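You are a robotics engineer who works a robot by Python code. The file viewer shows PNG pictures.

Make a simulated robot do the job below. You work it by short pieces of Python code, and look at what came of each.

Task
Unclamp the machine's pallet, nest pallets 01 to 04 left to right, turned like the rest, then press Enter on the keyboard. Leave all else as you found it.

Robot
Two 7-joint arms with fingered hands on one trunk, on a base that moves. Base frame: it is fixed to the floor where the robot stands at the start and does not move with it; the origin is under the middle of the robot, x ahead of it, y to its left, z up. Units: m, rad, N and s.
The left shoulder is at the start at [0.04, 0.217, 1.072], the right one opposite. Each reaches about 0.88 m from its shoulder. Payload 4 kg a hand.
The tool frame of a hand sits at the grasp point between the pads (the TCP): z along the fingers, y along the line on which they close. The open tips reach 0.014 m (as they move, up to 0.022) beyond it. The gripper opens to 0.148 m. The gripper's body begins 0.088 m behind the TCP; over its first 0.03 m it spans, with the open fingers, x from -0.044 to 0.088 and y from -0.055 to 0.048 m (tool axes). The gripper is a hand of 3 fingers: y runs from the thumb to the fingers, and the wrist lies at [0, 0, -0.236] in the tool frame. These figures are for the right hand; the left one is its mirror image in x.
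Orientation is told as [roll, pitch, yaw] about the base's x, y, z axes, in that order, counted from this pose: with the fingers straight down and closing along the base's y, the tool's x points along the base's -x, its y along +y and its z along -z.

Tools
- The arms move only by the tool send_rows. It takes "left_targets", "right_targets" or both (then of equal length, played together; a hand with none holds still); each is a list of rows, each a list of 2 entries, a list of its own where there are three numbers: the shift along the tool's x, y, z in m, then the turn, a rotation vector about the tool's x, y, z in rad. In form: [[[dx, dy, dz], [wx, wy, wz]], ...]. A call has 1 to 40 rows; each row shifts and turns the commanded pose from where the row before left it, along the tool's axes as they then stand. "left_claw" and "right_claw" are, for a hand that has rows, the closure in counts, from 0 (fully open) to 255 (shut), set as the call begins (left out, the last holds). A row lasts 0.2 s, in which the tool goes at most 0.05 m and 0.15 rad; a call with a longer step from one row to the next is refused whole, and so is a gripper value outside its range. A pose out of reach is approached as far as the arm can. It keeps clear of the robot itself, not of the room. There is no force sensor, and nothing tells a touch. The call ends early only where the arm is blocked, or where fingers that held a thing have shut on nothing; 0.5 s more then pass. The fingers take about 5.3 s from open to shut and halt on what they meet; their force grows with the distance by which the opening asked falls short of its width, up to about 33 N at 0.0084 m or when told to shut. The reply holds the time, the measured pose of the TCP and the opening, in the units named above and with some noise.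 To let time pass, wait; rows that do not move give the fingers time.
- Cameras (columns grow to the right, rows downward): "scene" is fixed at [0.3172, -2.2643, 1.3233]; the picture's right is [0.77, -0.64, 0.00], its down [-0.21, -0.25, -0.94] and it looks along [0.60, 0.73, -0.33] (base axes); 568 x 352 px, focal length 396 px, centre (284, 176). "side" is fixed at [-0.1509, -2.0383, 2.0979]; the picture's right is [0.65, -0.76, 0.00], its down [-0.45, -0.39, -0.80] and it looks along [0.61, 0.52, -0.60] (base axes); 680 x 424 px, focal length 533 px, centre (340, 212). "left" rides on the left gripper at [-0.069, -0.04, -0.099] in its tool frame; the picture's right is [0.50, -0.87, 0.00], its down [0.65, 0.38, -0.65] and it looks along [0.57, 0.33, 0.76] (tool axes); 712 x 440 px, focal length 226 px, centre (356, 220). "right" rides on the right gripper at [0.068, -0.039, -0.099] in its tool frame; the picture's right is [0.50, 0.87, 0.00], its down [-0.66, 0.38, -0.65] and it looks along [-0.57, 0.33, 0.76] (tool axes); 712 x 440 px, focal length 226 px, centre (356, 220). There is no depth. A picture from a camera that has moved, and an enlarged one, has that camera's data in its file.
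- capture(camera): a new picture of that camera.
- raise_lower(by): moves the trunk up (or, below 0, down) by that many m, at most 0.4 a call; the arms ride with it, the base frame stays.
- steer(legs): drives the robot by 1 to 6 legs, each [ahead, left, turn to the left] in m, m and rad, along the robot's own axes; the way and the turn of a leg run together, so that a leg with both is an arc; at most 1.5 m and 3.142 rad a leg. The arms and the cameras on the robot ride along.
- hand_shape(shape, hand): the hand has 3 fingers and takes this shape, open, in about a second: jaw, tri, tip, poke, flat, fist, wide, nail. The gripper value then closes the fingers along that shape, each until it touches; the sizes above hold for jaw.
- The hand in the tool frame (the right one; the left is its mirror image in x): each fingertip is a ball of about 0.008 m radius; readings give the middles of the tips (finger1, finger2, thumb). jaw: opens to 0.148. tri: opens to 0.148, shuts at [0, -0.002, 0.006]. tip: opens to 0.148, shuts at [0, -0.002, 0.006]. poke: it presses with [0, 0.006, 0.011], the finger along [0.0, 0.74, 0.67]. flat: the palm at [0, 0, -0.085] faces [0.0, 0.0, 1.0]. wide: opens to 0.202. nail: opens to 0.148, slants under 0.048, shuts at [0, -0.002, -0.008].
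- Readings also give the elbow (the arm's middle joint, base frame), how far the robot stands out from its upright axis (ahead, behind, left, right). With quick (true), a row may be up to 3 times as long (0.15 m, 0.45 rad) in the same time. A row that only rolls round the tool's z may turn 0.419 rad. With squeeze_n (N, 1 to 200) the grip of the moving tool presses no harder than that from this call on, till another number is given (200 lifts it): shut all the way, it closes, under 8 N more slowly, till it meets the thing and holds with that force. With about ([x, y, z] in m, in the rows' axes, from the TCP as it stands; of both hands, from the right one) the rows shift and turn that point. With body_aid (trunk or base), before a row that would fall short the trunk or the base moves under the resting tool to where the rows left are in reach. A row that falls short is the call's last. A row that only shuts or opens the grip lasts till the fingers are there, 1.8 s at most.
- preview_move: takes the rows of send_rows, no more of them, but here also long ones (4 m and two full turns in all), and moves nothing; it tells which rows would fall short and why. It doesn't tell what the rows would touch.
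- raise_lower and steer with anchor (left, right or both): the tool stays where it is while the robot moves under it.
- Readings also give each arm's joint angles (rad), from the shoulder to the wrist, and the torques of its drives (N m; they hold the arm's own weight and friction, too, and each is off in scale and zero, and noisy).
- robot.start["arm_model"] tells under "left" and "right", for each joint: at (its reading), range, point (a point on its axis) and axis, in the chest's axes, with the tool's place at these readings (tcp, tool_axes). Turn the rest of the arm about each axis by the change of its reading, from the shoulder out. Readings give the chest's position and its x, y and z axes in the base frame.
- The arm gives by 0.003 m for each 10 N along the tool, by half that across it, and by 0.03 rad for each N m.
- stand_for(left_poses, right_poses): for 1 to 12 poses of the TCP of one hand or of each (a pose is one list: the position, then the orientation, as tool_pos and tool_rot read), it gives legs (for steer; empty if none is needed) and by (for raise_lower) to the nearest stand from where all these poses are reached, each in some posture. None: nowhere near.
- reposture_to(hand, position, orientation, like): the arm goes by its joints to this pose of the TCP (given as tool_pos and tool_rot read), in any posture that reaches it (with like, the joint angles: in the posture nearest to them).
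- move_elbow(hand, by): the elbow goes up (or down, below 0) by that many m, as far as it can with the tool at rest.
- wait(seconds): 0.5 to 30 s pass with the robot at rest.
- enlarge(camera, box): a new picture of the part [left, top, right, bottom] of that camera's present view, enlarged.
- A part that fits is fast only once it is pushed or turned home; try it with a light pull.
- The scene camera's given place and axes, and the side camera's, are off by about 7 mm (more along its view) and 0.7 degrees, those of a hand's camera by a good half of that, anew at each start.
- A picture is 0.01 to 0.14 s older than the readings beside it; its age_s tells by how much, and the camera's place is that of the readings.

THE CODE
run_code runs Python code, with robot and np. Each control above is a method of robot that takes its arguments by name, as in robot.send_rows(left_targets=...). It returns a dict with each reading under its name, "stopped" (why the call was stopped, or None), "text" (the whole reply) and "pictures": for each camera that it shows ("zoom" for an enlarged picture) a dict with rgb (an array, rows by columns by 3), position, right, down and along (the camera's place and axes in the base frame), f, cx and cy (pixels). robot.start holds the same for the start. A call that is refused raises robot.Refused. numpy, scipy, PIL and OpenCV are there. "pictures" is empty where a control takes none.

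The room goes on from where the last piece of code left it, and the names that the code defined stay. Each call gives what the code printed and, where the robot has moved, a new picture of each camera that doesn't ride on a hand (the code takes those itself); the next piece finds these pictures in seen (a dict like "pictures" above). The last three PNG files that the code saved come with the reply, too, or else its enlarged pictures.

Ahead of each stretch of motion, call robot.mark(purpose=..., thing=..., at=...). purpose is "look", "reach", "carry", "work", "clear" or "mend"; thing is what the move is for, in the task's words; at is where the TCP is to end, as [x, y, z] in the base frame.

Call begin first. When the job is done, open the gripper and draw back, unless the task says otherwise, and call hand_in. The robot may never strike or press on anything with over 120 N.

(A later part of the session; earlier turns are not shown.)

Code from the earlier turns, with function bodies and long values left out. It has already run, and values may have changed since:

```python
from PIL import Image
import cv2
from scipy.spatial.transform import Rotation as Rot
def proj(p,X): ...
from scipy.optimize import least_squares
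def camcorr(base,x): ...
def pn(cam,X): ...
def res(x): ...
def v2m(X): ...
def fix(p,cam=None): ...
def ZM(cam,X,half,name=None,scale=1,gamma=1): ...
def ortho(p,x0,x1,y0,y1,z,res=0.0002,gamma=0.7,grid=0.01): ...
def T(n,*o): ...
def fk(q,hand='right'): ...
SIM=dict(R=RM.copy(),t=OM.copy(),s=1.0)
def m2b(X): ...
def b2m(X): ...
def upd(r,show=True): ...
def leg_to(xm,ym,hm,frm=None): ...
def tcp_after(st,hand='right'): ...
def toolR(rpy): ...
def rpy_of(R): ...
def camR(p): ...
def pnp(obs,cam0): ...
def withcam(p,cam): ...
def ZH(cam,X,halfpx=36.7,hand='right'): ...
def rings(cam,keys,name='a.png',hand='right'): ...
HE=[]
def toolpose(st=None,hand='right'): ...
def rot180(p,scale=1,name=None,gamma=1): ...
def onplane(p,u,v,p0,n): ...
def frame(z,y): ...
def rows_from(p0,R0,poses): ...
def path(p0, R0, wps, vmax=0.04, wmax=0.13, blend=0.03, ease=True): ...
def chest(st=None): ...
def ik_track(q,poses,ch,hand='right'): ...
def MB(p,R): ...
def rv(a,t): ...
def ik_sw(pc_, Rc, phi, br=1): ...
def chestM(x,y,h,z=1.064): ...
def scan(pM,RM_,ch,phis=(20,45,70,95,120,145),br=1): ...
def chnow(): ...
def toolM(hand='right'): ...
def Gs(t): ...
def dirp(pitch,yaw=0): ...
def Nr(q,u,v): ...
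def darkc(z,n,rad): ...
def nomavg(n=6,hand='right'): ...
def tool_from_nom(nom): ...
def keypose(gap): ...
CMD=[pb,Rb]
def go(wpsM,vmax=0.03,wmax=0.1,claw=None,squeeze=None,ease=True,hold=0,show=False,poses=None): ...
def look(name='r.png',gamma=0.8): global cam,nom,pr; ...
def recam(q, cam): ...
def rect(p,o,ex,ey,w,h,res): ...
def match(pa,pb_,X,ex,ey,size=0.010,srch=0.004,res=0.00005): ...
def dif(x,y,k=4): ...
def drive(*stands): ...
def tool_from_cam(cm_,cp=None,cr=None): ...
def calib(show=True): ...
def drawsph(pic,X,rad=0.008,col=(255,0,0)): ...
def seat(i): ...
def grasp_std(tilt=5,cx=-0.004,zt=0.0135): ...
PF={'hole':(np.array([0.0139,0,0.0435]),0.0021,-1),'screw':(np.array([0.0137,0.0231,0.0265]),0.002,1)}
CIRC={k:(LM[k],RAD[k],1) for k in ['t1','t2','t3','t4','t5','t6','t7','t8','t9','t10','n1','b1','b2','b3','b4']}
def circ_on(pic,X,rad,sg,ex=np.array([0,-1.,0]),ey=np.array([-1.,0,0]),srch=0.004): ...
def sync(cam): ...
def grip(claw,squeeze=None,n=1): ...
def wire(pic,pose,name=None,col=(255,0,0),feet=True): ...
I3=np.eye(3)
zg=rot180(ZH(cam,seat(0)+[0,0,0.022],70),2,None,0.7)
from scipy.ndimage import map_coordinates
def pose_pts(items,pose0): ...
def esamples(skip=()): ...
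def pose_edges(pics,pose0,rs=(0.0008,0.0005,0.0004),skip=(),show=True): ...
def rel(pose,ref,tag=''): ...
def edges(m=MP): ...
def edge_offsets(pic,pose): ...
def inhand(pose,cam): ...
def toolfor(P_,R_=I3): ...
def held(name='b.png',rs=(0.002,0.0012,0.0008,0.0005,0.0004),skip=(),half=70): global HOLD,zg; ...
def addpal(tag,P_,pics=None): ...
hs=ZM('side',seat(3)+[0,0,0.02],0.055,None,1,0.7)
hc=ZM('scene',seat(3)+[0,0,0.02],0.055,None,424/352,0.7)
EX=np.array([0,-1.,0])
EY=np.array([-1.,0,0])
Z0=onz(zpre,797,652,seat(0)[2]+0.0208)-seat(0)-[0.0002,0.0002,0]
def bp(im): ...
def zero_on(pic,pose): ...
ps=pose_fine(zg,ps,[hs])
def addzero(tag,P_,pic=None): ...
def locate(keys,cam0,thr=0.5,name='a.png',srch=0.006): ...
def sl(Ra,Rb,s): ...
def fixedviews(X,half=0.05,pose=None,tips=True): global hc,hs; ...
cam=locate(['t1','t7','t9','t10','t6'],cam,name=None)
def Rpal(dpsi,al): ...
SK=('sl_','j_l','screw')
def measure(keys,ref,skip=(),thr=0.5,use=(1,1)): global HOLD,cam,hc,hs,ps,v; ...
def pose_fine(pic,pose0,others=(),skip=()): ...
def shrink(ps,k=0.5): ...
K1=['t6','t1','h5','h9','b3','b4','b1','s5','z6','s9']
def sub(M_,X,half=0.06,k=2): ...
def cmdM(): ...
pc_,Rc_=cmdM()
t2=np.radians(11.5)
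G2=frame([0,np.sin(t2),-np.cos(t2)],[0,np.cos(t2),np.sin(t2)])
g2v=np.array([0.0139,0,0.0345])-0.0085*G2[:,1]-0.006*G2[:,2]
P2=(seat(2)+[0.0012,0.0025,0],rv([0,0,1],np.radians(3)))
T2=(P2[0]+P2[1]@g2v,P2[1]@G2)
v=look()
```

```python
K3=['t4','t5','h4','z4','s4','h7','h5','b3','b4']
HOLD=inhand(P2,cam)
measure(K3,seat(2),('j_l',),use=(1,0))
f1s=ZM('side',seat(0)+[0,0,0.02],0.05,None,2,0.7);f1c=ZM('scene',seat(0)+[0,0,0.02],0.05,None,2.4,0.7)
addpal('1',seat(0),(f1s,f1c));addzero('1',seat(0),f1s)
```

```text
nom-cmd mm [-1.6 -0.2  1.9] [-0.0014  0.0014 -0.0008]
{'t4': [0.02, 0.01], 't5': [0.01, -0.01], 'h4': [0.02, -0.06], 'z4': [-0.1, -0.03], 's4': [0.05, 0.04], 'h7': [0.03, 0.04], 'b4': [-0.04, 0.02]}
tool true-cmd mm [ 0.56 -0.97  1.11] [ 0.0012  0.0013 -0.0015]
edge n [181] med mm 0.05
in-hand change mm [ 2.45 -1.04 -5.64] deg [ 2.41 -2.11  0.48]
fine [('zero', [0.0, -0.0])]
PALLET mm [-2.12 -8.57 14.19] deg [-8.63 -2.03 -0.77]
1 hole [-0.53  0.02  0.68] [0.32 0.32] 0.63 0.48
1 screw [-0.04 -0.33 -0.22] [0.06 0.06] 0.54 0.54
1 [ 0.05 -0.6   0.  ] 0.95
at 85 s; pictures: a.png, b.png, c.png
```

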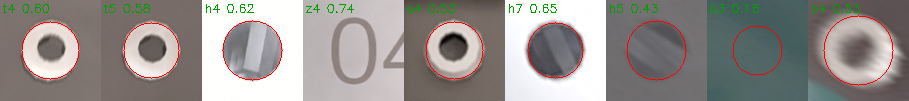

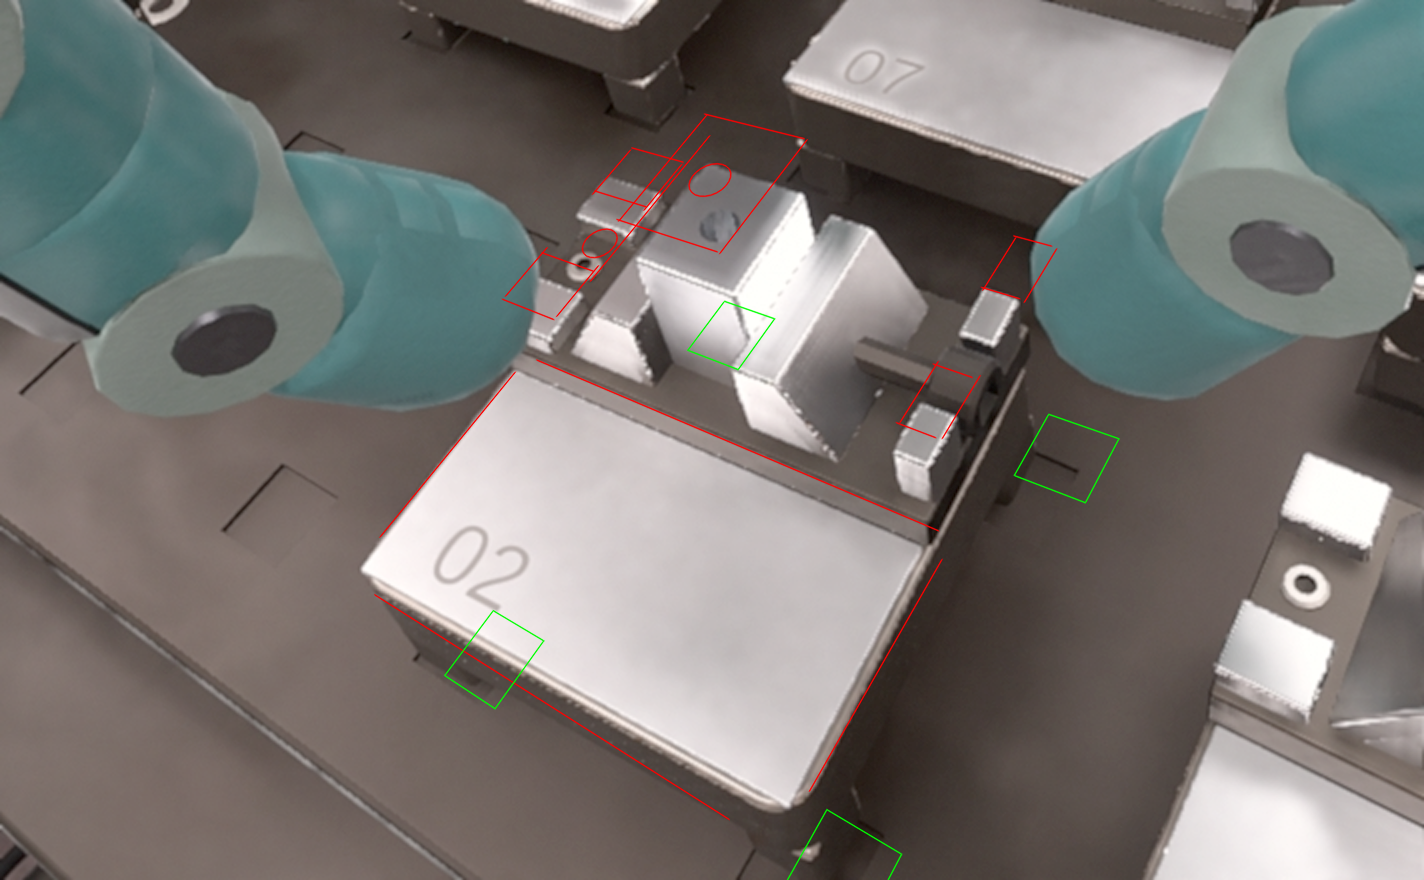

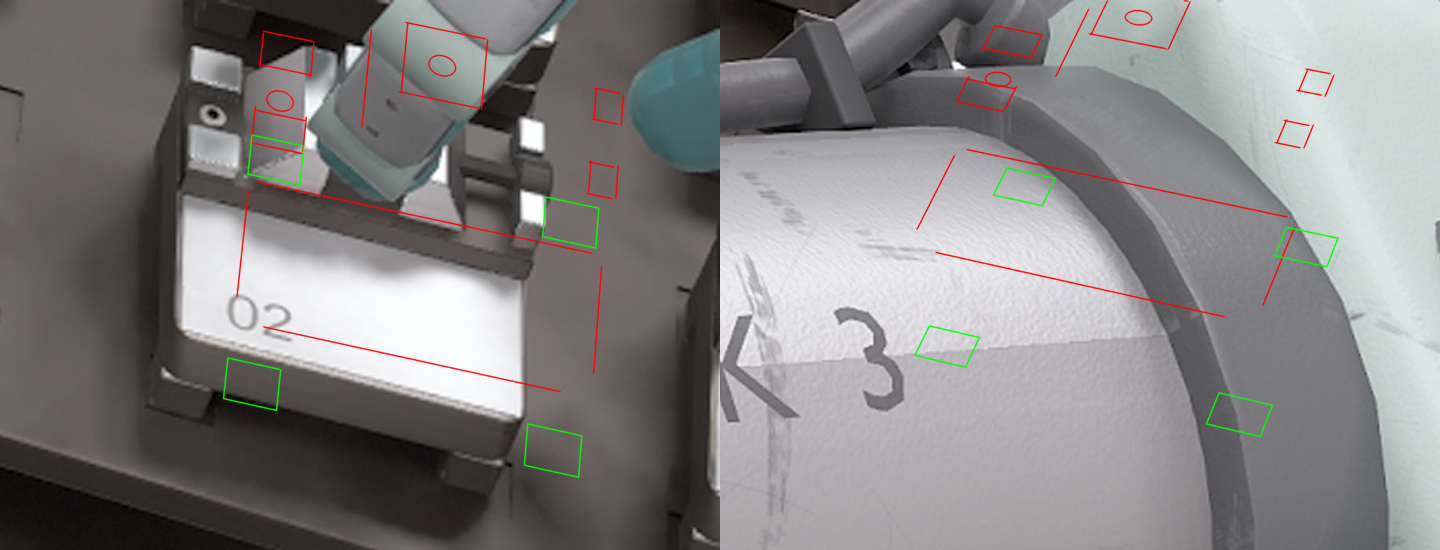

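```python
P2=pose_pts([(zg,dict(hole=(719,226),screw=(585,266),zero=(460,556),srF=(927,431),srB=(991,314),jR=(922,545))),(hs,dict(screw=(291,115),zero=(323,312),srF=(613,210),srB=(612,134)))],(seat(2),I3));rel(P2,seat(2))
P2=pose_fine(zg,P2,[hs],('j_l',));rel(P2,seat(2));wire(zg,P2,'b.png');wire(hs,P2,'c.png');
CIRC['h1']=(seat(0)+PF['hole'][0]+[0.0,-0.1e-3,0],0.0021,-1)
```

```text
pts res [ 1. -0. -3. -0.  3. -2. -2. -1. -3.  2.  3.  2.  1.  0.  1.  0. -0. -5.  0.  1.]
 mm [ 0.84  2.5  -0.01] deg [-0.3   0.3   2.82]
fine [('zero', [0.01, -0.02]), ('screw', [-0.01, -0.07]), ('zero', [0.02, 0.02]), ('screw', [-0.09, 0.05])]
 mm [ 0.6   2.53 -0.03] deg [-0.28  0.46  2.7 ]
at 85 s; pictures: b.png, c.png
```

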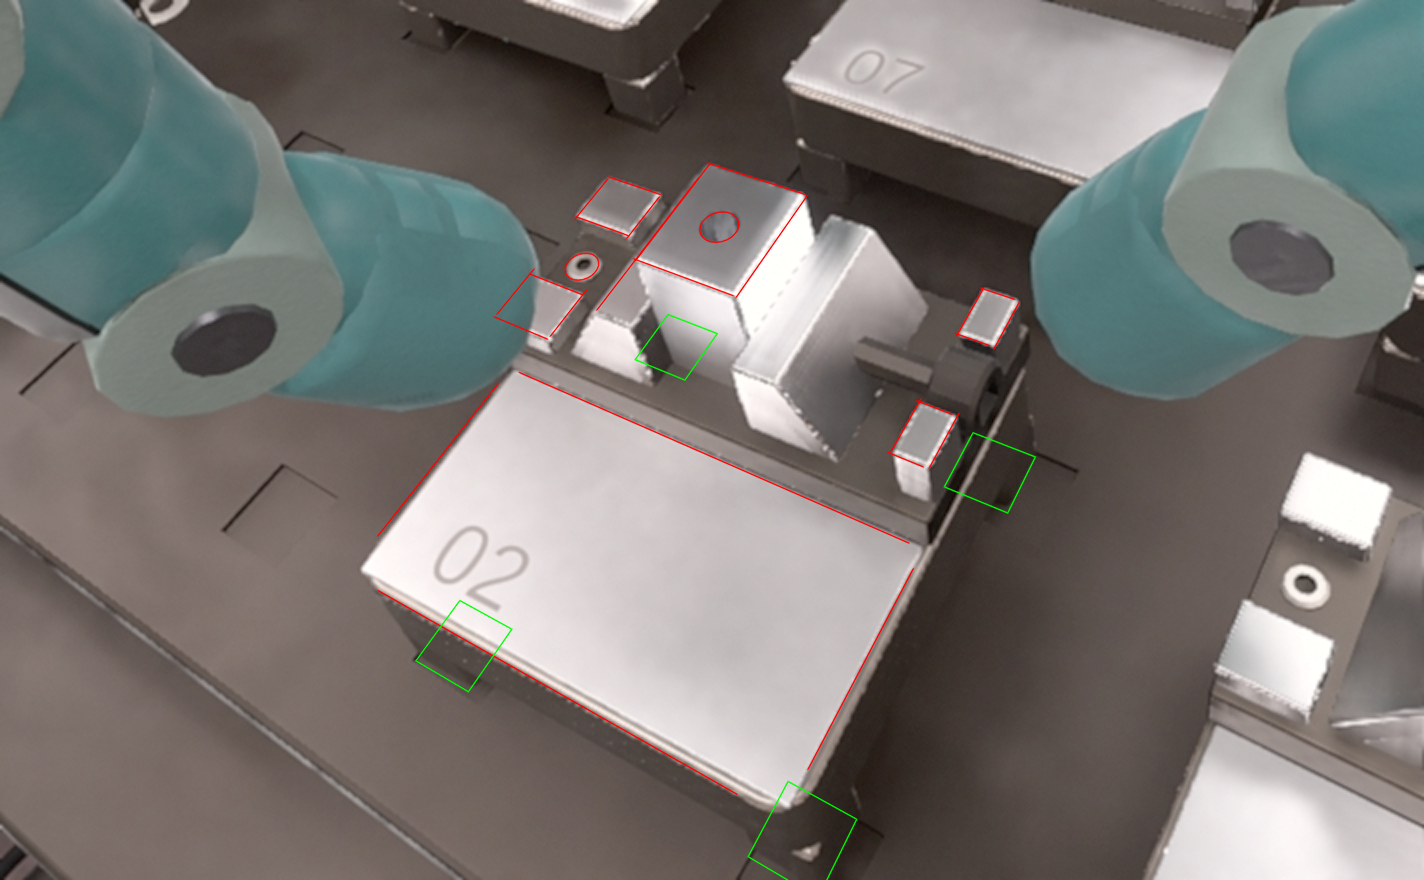

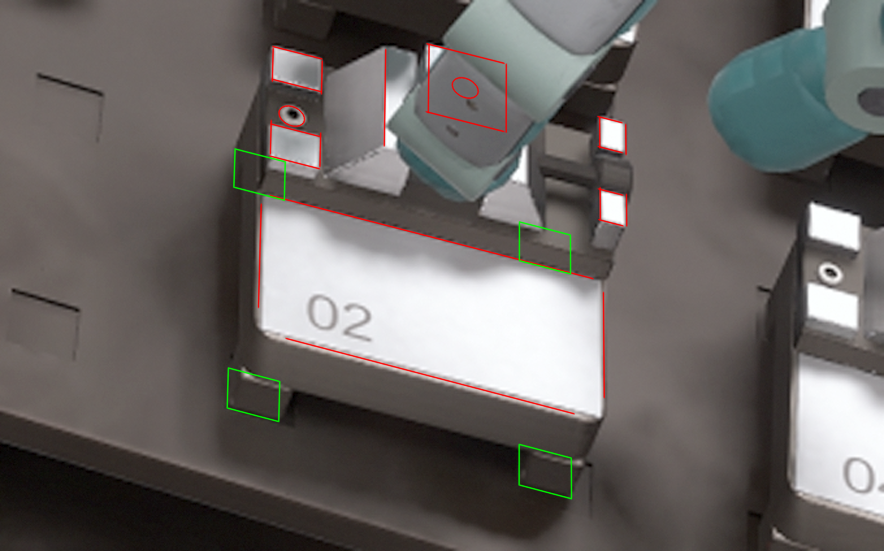

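```python
def pose_fine(pic,pose0,others=(),skip=(),srs=(0.0009,0.0006,0.0004)):
    pose=pose0;X,D,G=esamples(('top_f','top_l','top_r','hole','screw')+tuple(skip));c0=np.array([0.008,0,0.03])
    for sr in srs:
        pts=[]
        for q in (pic,)+tuple(others):
            ppm=q['f']/((pose[0]-q['position'])@q['along']);wq=1 if q is pic else 0.7
            Y,sc=zero_on(q,pose)
            if sc>0.62: pts.append((q,Z0,proj(q,Y)[0],8*wq/ppm*1000,'zero'))
            for k,(off_,rad,sg) in PF.items():
                Y,sc,_,_=circ_on(q,pose[0]+pose[1]@off_,rad,sg,pose[1]@EX,pose[1]@EY,0.0015)
                if sc>0.47: pts.append((q,off_+([0.0002,-0.0001,-0.0001] if k=='screw' else 0),proj(q,Y)[0],(6 if k=='hole' else 4)*wq/ppm*1000,k))
        W=pose[0]+X@pose[1].T;uv=proj(pic,W);t=proj(pic,W+1e-4*D@pose[1].T)-uv;t/=np.linalg.norm(t,axis=1)[:,None];n=np.stack([-t[:,1],t[:,0]],1)
        ppm=pic['f']/((pose[0]+pose[1]@[0,0,.025]-pic['position'])@pic['along']);g=cv2.GaussianBlur(pic['rgb'].astype(np.float32).mean(2),(0,0),max(1,ppm*0.00012))
        ss=np.linspace(-1,1,41)*sr*ppm;Q=uv[:,None]+ss[None,:,None]*n[:,None]-.5
        gr=np.abs(np.gradient(map_coordinates(g,[Q[...,1],Q[...,0]],order=3,mode='nearest'),ss/ppm*1000,axis=1));k=gr.argmax(1);ok=(k>1)&(k<39)&(gr.max(1)>25);tg=uv+ss[k][:,None]*n
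        col=pic['rgb'][np.clip(uv[:,1].astype(int),0,g.shape[0]-1),np.clip(uv[:,0].astype(int),0,g.shape[1]-1)].astype(int);ok&=(col[:,1]-col[:,0]<12)
        def mk(x):
            R=Rot.from_rotvec(x[3:]).as_matrix()@pose0[1];return pose0[0]+pose0[1]@c0+x[:3]-R@c0,R
        def f_(x):
            p,R=mk(x);e=(((proj(pic,p+X@R.T)-tg)*n).sum(1)/ppm*1000)[ok];e=0.6*np.sign(e)*0.2*np.sqrt(np.log1p((e/0.2)**2))
            return np.concatenate([e,x[:3]*100,x[3:]*4]+[(proj(q,p+R@P_)[0]-o)*w for q,P_,o,w,_ in pts])
        x0=np.r_[pose[0]+pose[1]@c0-pose0[0]-pose0[1]@c0,Rot.from_matrix(pose[1]@pose0[1].T).as_rotvec()]
        s=least_squares(f_,x0+1e-9,x_scale=0.01,method='lm');pose=mk(s.x)
    print('fine',[(nm,((proj(q,pose[0]+pose[1]@P_)[0]-o)*((pose[0]-q['position'])@q['along'])/q['f']*1000).round(2).tolist()) for q,P_,o,w,nm in pts])
    return pose
def measure(keys,ref,skip=(),thr=0.48,use=(1,1)):
    global cam,HOLD,ps,hs,hc,v,zg
    v=look(None);cam=locate(keys,cam,thr=thr)
    p,R=tool_from_cam(cam);g=(p+R@HOLD[0],R@HOLD[1]);zg=rot180(ZH(cam,g[0]+g[1]@[0,0,0.022],72),2,None,0.7)
    hs=ZM('side',g[0]+[0,0,0.008],0.045,None,1.3,0.7);hc=ZM('scene',g[0]+[0,0,0.008],0.045,None,1.3*424/352,0.7)
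    ps=pose_fine(zg,g,[q for q,u in zip((hs,hc),use) if u],skip);H=inhand(ps,cam)
    print('in-hand change mm',((H[0]+H[1]@[0,0,.02]-HOLD[0]-HOLD[1]@[0,0,.02])*1000).round(2),'deg',np.degrees(Rot.from_matrix(H[1]@HOLD[1].T).as_rotvec()).round(2));HOLD=H
    rel(ps,ref,'PALLET');wire(zg,ps,'b.png')
    Image.fromarray(np.hstack([wire(hs,ps)['rgb'][:550,80:800],wire(hc,ps)['rgb'][:550,80:800]])).save('c.png')
sync(cam)
P2=(seat(2)+[0.0007,0.0025,0],rv([0,0,1],np.radians(2.75)));T2=(P2[0]+P2[1]@g2v,P2[1]@G2)
r=go([T2],vmax=0.007,squeeze=20)
r=grip(255,20)
HOLD=(G2.T@(-g2v),G2.T)
measure(K3+['z8','h6'],seat(2),SK,use=(1,0))
```

```text
rows 7 t 86.9 stopped None err mm [-0.7  0.7 -1.2] rot [ 0.0006 -0.0003  0.0021] q [1.145, 0.731, -0.764, 1.248, 2.175, -2.372, -0.365] gap 0.049 tips [[0.0276, 0.0155, 0.0057], [-0.0279, 0.0167, 0.0061], [0.0007, -0.0317, 0.0063]] tq [16.71, 4.6, 5.01, 2.6, 0.15, 0.13, -0.04]
rows 1 t 89.1 stopped None err mm [-1.6  0.9 -1.1] rot [-0.0025  0.0016  0.0021] q [1.147, 0.731, -0.766, 1.248, 2.175, -2.374, -0.365] gap 0.0315 tips [[0.0114, 0.0069, 0.0041], [-0.013, 0.0068, 0.0038], [-0.0003, -0.0265, 0.0051]] tq [16.94, 3.34, 4.67, 3.56, 0.48, 0.53, 0.0]
nom-cmd mm [-1.8  0.6 -0.8] [-0.0046  0.0014  0.0021]
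{'t4': [0.0, 0.0], 't5': [0.01, -0.01], 'h4': [-0.01, 0.02], 'z4': [-0.04, 0.06], 's4': [0.04, -0.13], 'h7': [-0.02, 0.06]}
tool true-cmd mm [ 0.1  -0.17 -0.69] [-0.0017  0.0018  0.003 ]
fine [('zero', [0.0, -0.01]), ('zero', [0.0, 0.03]), ('screw', [0.0, -0.05])]
in-hand change mm [-0.41  0.46 -0.66] deg [ 0.3  -0.08  0.12]
PALLET mm [1.13 2.46 0.06] deg [-0.4   0.04  2.79]
at 89 s; pictures: scene, side, a.png, b.png, c.png
```

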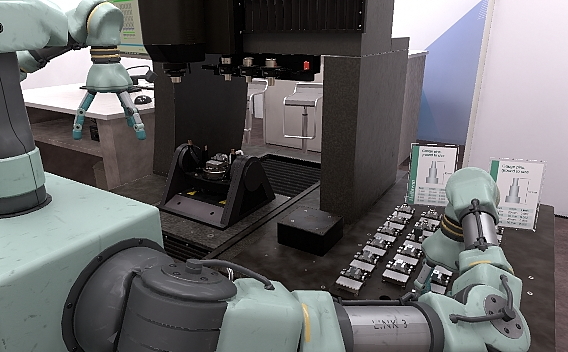

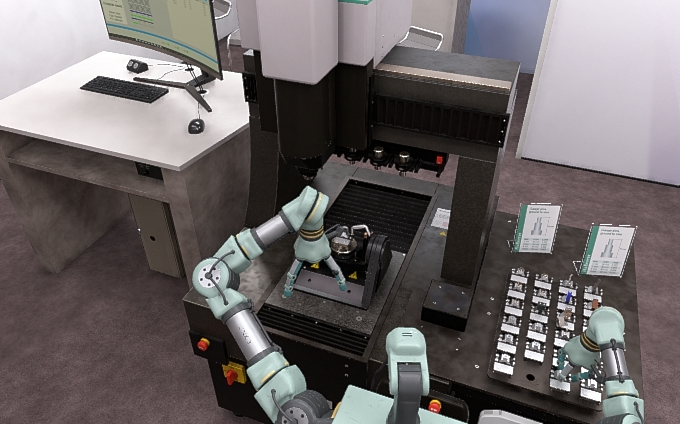

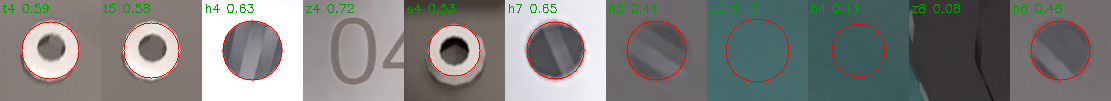

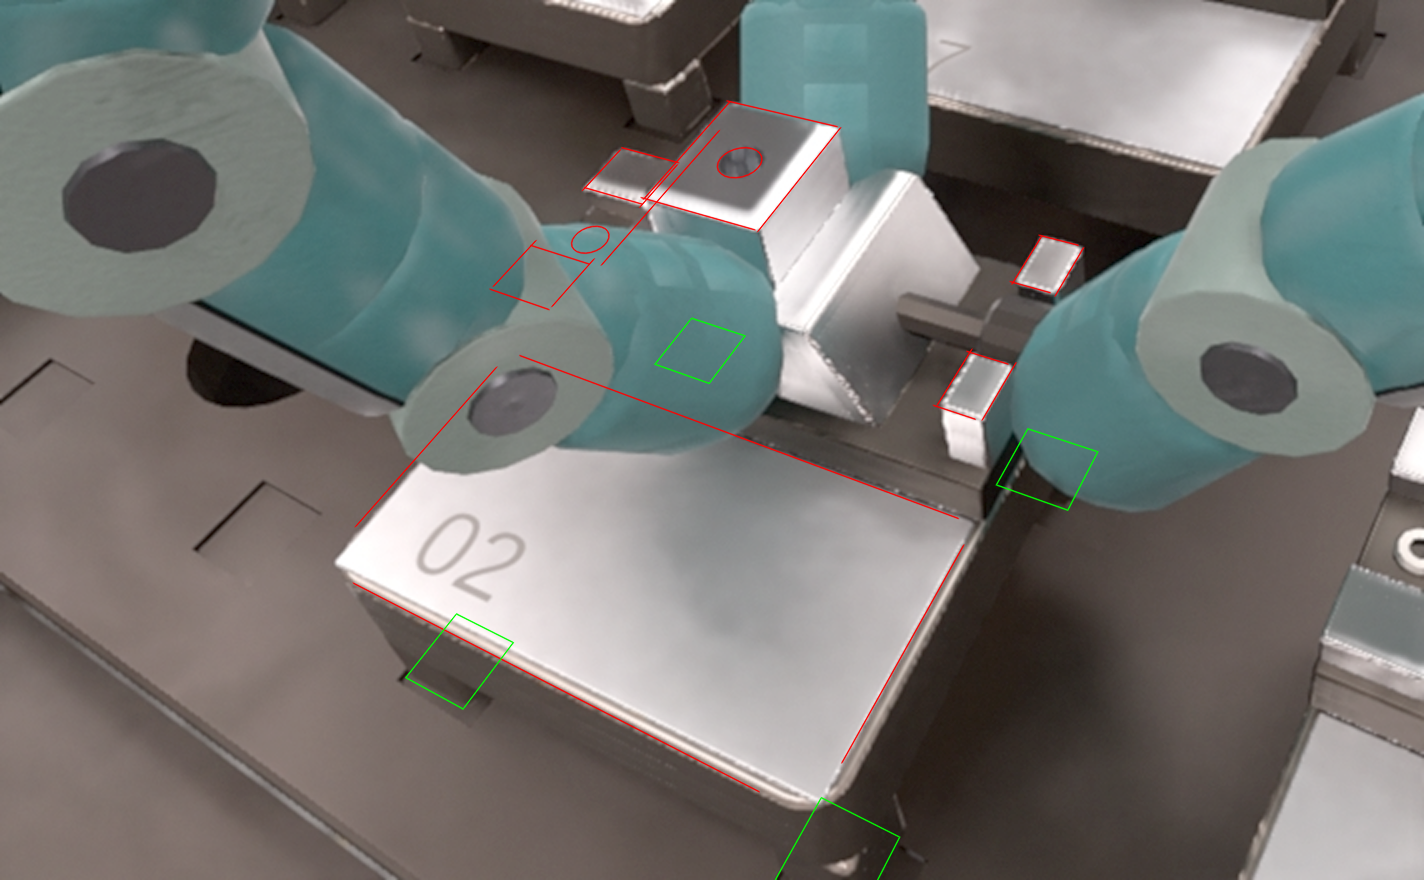

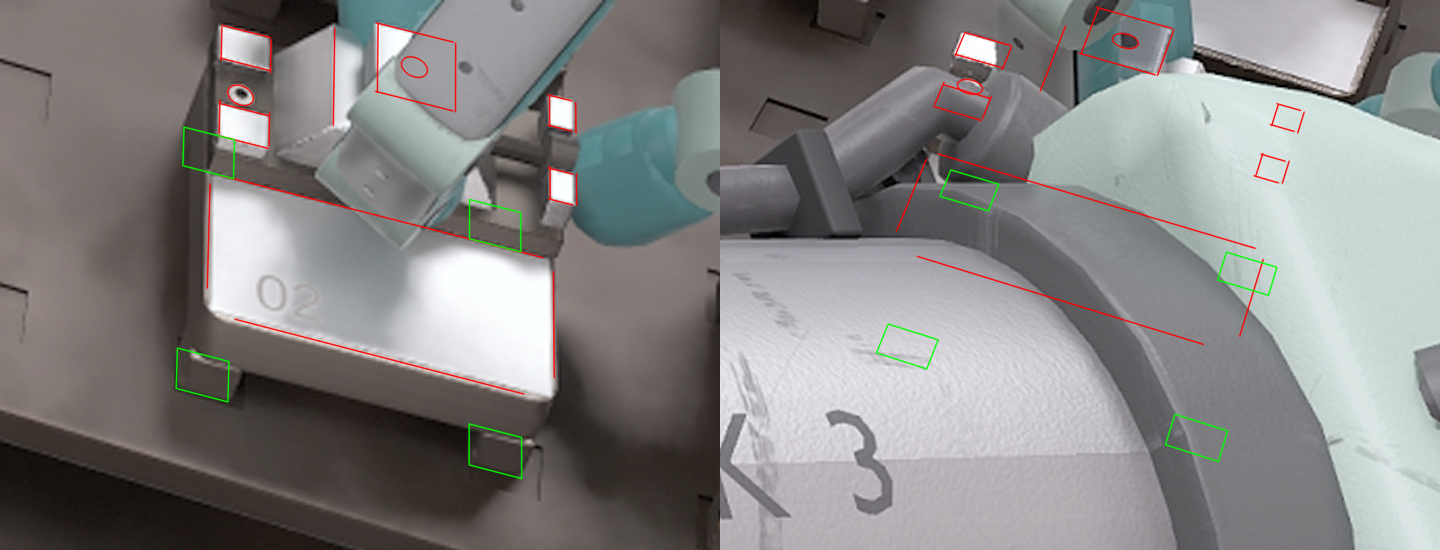

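```python
robot.mark(purpose='carry',thing='pallet 02',at=m2b(toolfor(seat(1))[0]).tolist())
r=go([toolfor(seat(2)+[0.0005,0.0012,0.004],rv([0,0,1],0.035)),toolfor(seat(2)+[0,0,0.016])],vmax=0.005,wmax=0.02)
measure(K3+['z8','h6'],seat(2),SK,use=(1,0))
```

```text
rows 6 t 90.6 stopped None err mm [ 0.7  1.2 -0.5] rot [-0.0017  0.0018  0.0017] q [1.18, 0.756, -0.792, 1.262, 2.217, -2.377, -0.302] gap 0.0303 tips [[0.014, 0.0067, 0.0056], [-0.013, 0.0068, 0.0038], [-0.0005, -0.0265, 0.0036]] tq [19.46, 4.7, 5.63, 3.61, 0.47, 0.23, 0.06]
nom-cmd mm [-2.5  1.5  0.4] [-0.0034  0.0016  0.0015]
{'t4': [0.04, 0.01], 't5': [-0.0, 0.0], 'h4': [-0.01, 0.03], 'z4': [-0.06, -0.0], 's4': [0.05, -0.15], 'h7': [0.06, 0.08], 'h5': [-0.09, 0.02]}
tool true-cmd mm [ 0.52  0.37 -0.61] [-0.0022  0.0011  0.0026]
fine [('zero', [0.0, 0.0]), ('zero', [0.01, 0.0]), ('screw', [-0.01, -0.06])]
in-hand change mm [0.18 0.42 0.68] deg [-1.83 -1.5  -0.03]
PALLET mm [ 0.78  1.43 14.82] deg [ 1.7  -1.4  -0.12]
at 91 s; pictures: scene, side, a.png, b.png, c.png
```

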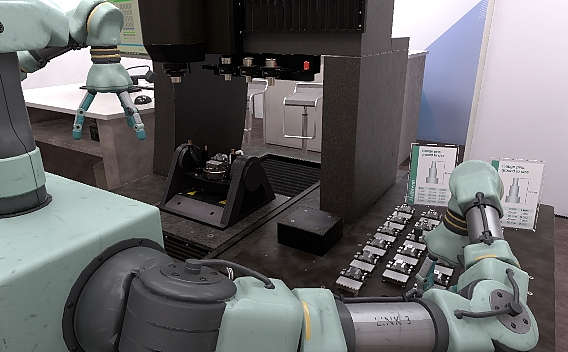

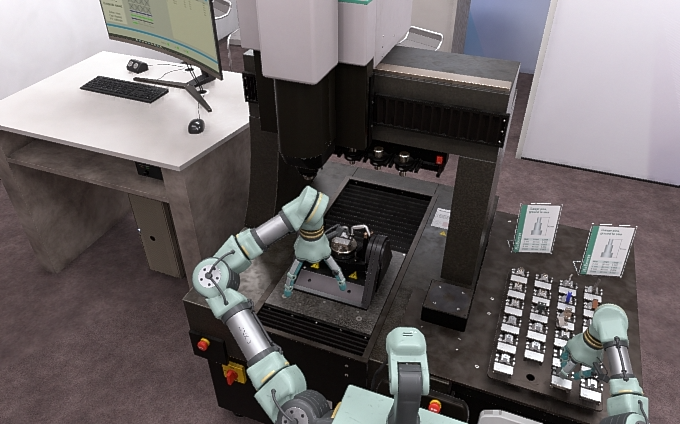

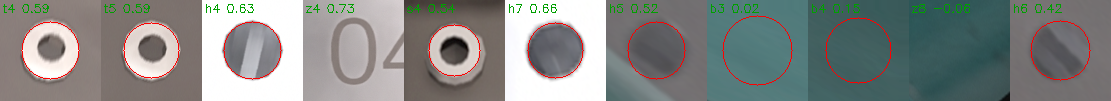

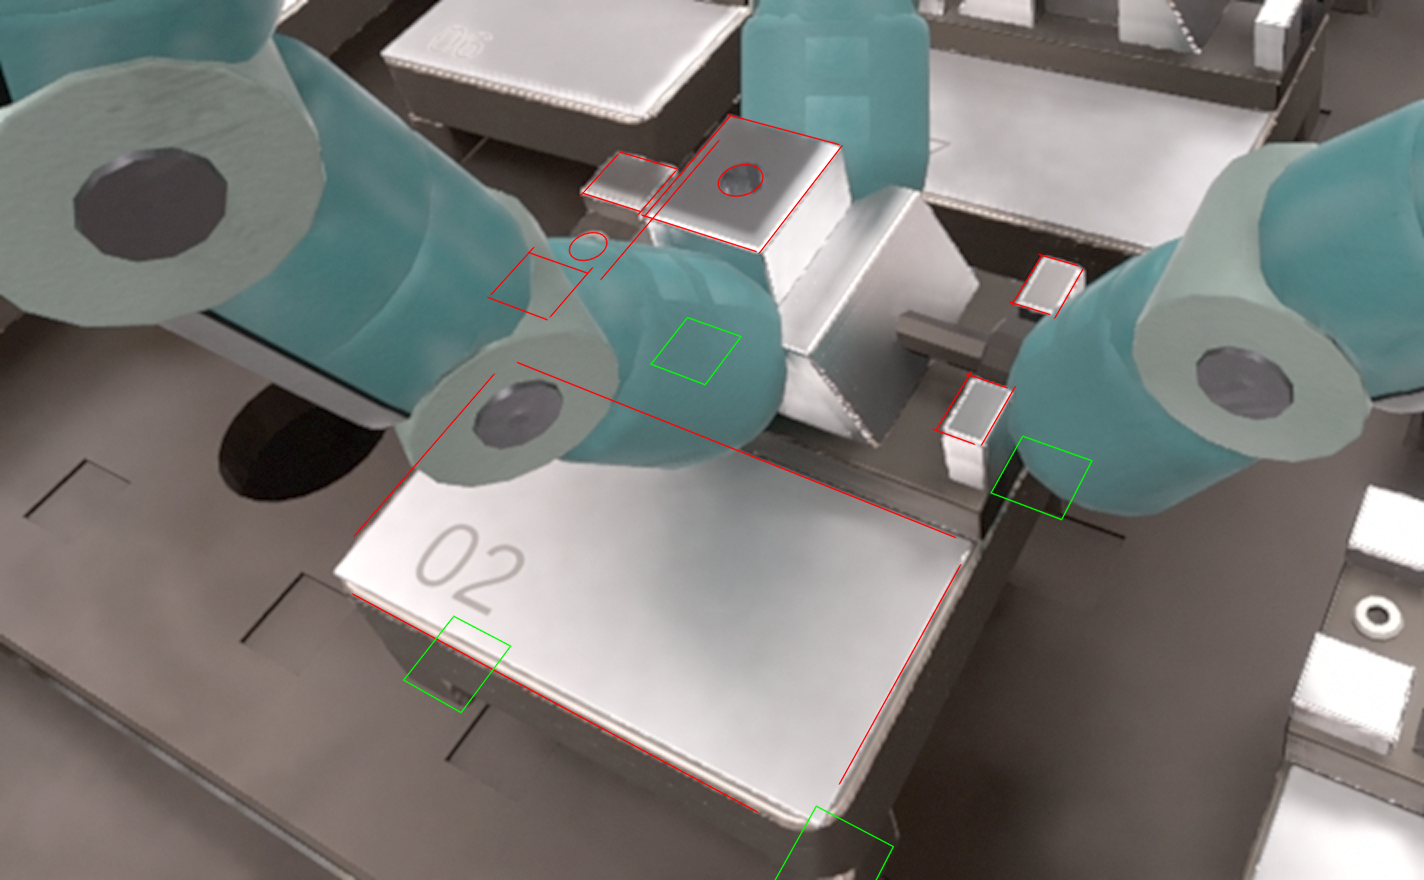

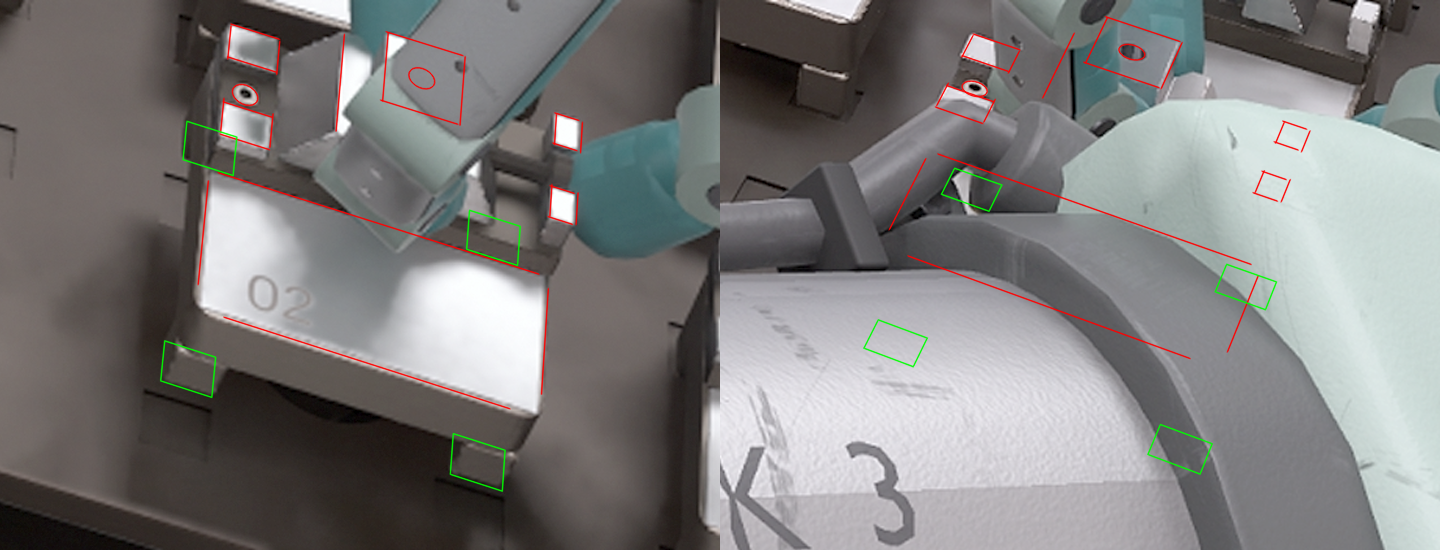

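```python
sync(cam)
r=go([toolfor(seat(2)+[0,0,0.040])+(0.009,),toolfor(seat(2)+[0,0.012,0.048]),toolfor(seat(1)+[0,-0.012,0.048]),toolfor(seat(1)+[0,0,0.036])+(0.009,)],vmax=0.016,wmax=0.05)
K2=['t4','t5','h7','z7','s7','h6','h5','z8','h8','s8','H3','n1','h1','s1','z1','h9']
measure(K2,seat(1),SK)
```

```text
rows 12 t 93.4 stopped None err mm [-0.4  1.1 -1.5] rot [-0.0039  0.001  -0.0025] q [1.267, 0.66, -0.918, 1.353, 2.292, -2.402, -0.058] gap 0.0303 tips [[0.014, 0.0067, 0.0056], [-0.0127, 0.0058, 0.0044], [-0.0002, -0.0256, 0.0053]] tq [19.69, 2.13, 6.37, 2.08, 0.26, 0.28, -0.03]
nom-cmd mm [-1.1  1.6 -1.3] [-0.0031 -0.0005 -0.0026]
{'z7': [0.06, -0.02], 'h6': [0.02, 0.0], 'z8': [0.1, 0.07], 's8': [-0.01, 0.07], 'H3': [-0.11, -0.49], 'z1': [-0.06, 0.15]}
tool true-cmd mm [-0.14  1.01 -0.69] [-0.0025  0.0006 -0.0036]
fine [('zero', [0.01, 0.07]), ('zero', [-0.05, -0.13]), ('screw', [-0.09, 0.02]), ('hole', [0.05, -0.1])]
in-hand change mm [ 0.09 -0.61 -0.51] deg [-0.55  0.28  0.36]
PALLET mm [-0.32  0.47 35.69] deg [ 0.4   0.37 -0.53]
at 93 s; pictures: scene, side, a.png, b.png, c.png
```

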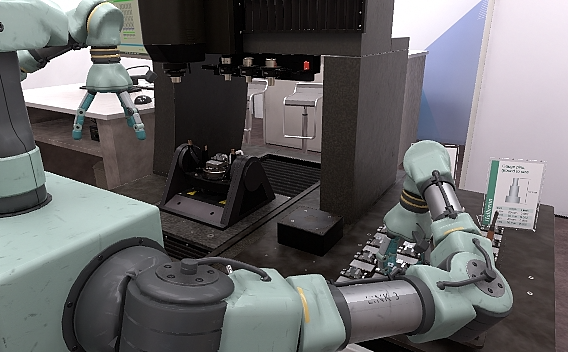

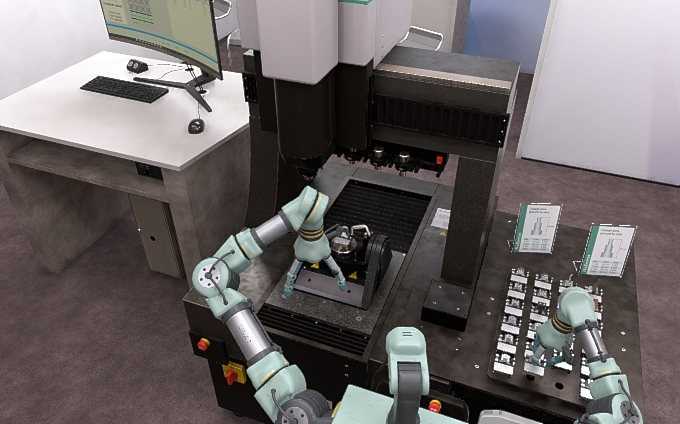

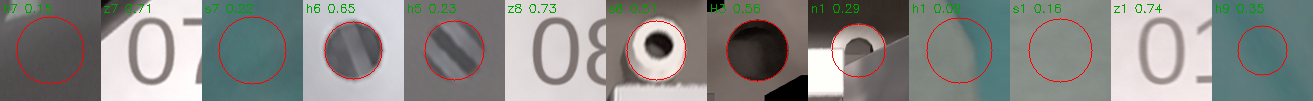

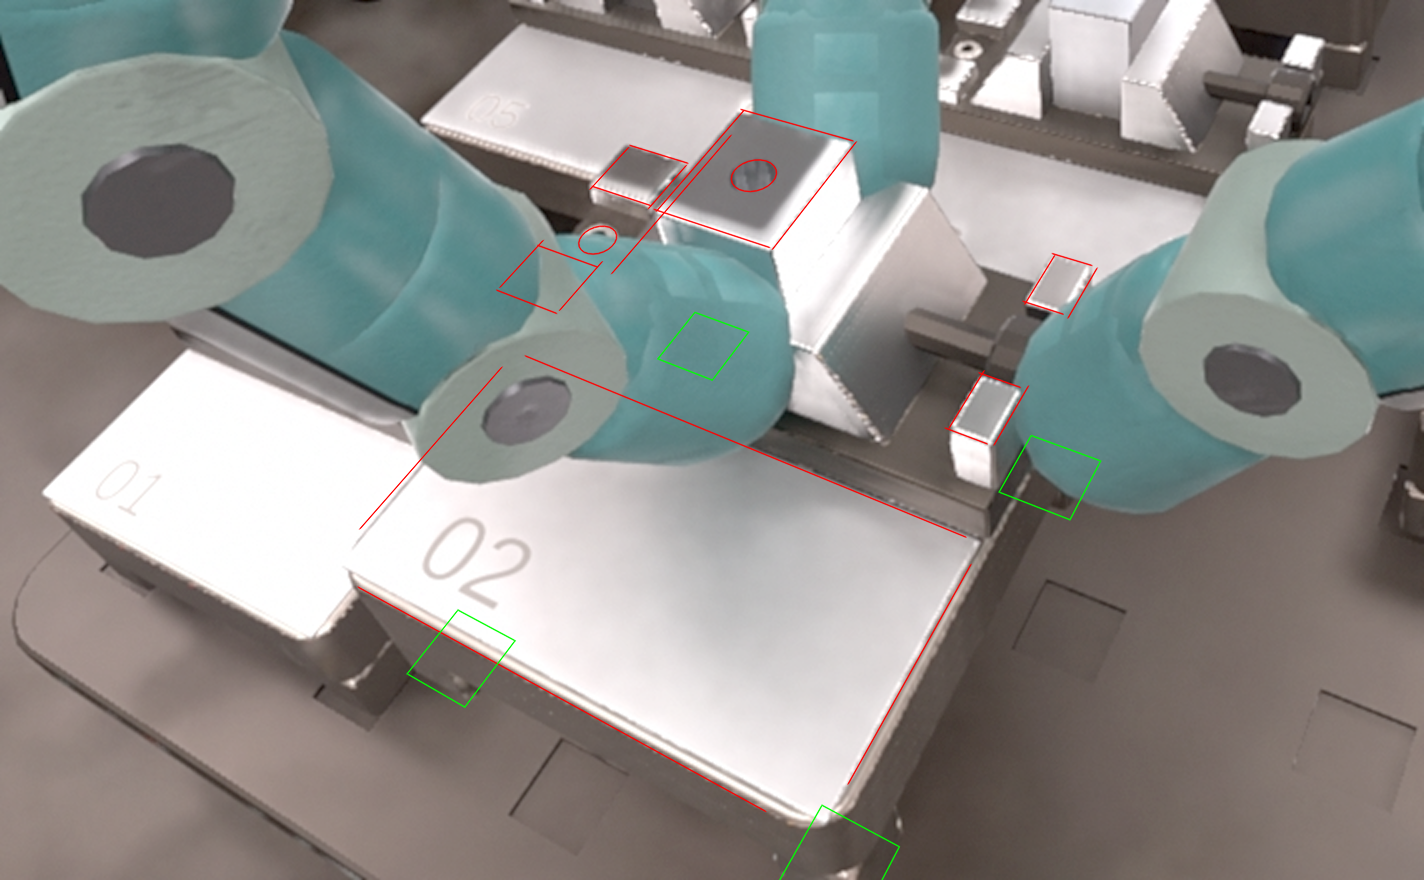

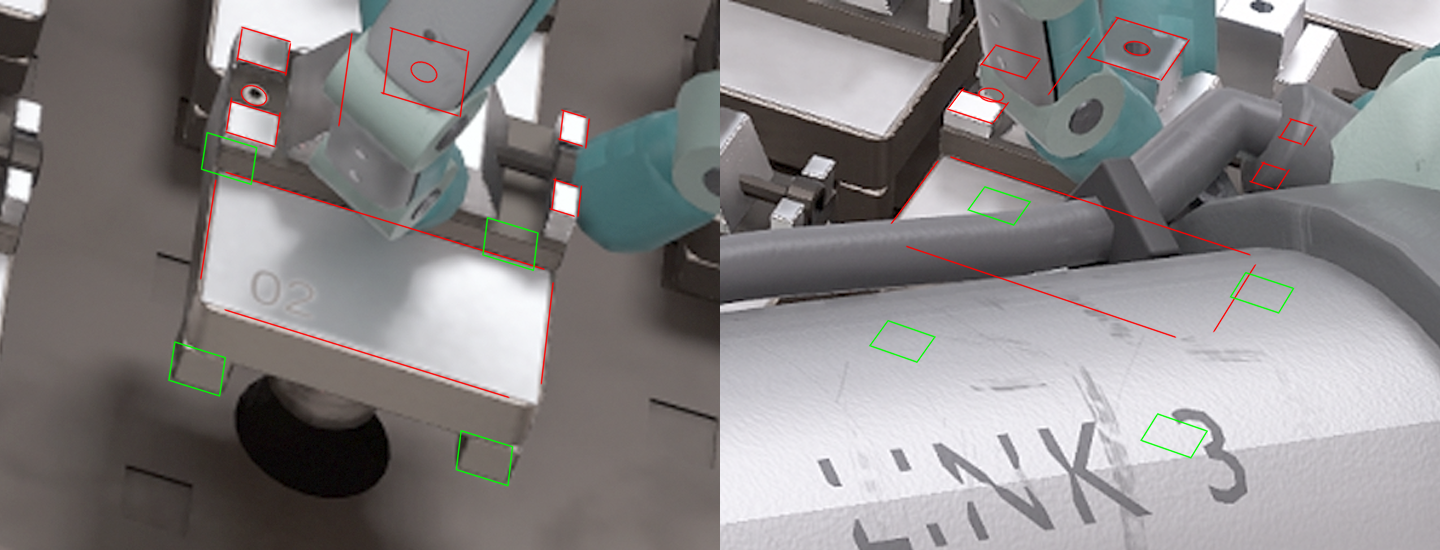

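```python
HOLD=inhand(shrink(ps,0.4),cam);sync(cam)
r=go([toolfor(seat(1)+[0,0.0003,0.028]),toolfor(seat(1)+[0,0.0004,0.004]),toolfor(seat(1)+[0,0.0004,-0.0006])+(0.002,)],vmax=0.007,wmax=0.03)
r=grip(255,4)
K2=['h7','z7','s7','h6','h5','z8','h8','s8','n1','z1','h9','z5','h10','t4','t5']
measure(K2,seat(1),SK)
```

```text
rows 9 t 95.2 stopped None err mm [-1.2  0.4  2.1] rot [ 0.0033  0.0021 -0.0002] q [1.183, 0.646, -0.876, 1.351, 2.192, -2.353, -0.129] gap 0.031 tips [[0.014, 0.0067, 0.0056], [-0.0121, 0.0055, 0.0041], [-0.0002, -0.0256, 0.0053]] tq [18.87, 2.5, 5.89, 3.52, 0.26, 0.35, 0.1]
rows 1 t 96.0 stopped None err mm [-1.4  0.9  2.3] rot [0.0003 0.004  0.0019] q [1.185, 0.646, -0.878, 1.351, 2.194, -2.353, -0.127] gap 0.0306 tips [[0.0139, 0.0052, 0.005], [-0.0137, 0.0064, 0.0038], [0.0001, -0.0271, 0.005]] tq [19.2, 2.54, 5.56, 2.43, 0.26, 0.15, -0.03]
nom-cmd mm [-1.9 -0.5  2.1] [-0.0001  0.0054  0.0018]
{'h6': [-0.05, -0.04], 'h5': [0.1, 0.05], 'z8': [-0.02, -0.04], 'z1': [-0.08, 0.06], 'h10': [0.05, -0.02]}
tool true-cmd mm [-0.48  0.19  1.66] [0.0012 0.0053 0.0004]
fine [('zero', [0.01, 0.03]), ('zero', [-0.02, -0.04]), ('screw', [-0.05, -0.05]), ('hole', [-0.02, -0.09])]
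in-hand change mm [-0.11 -0.4   0.85] deg [ 0.49  0.18 -0.13]
PALLET mm [-0.65  0.21  0.24] deg [-0.42  0.45  0.2 ]
at 96 s; pictures: scene, side, a.png, b.png, c.png
```

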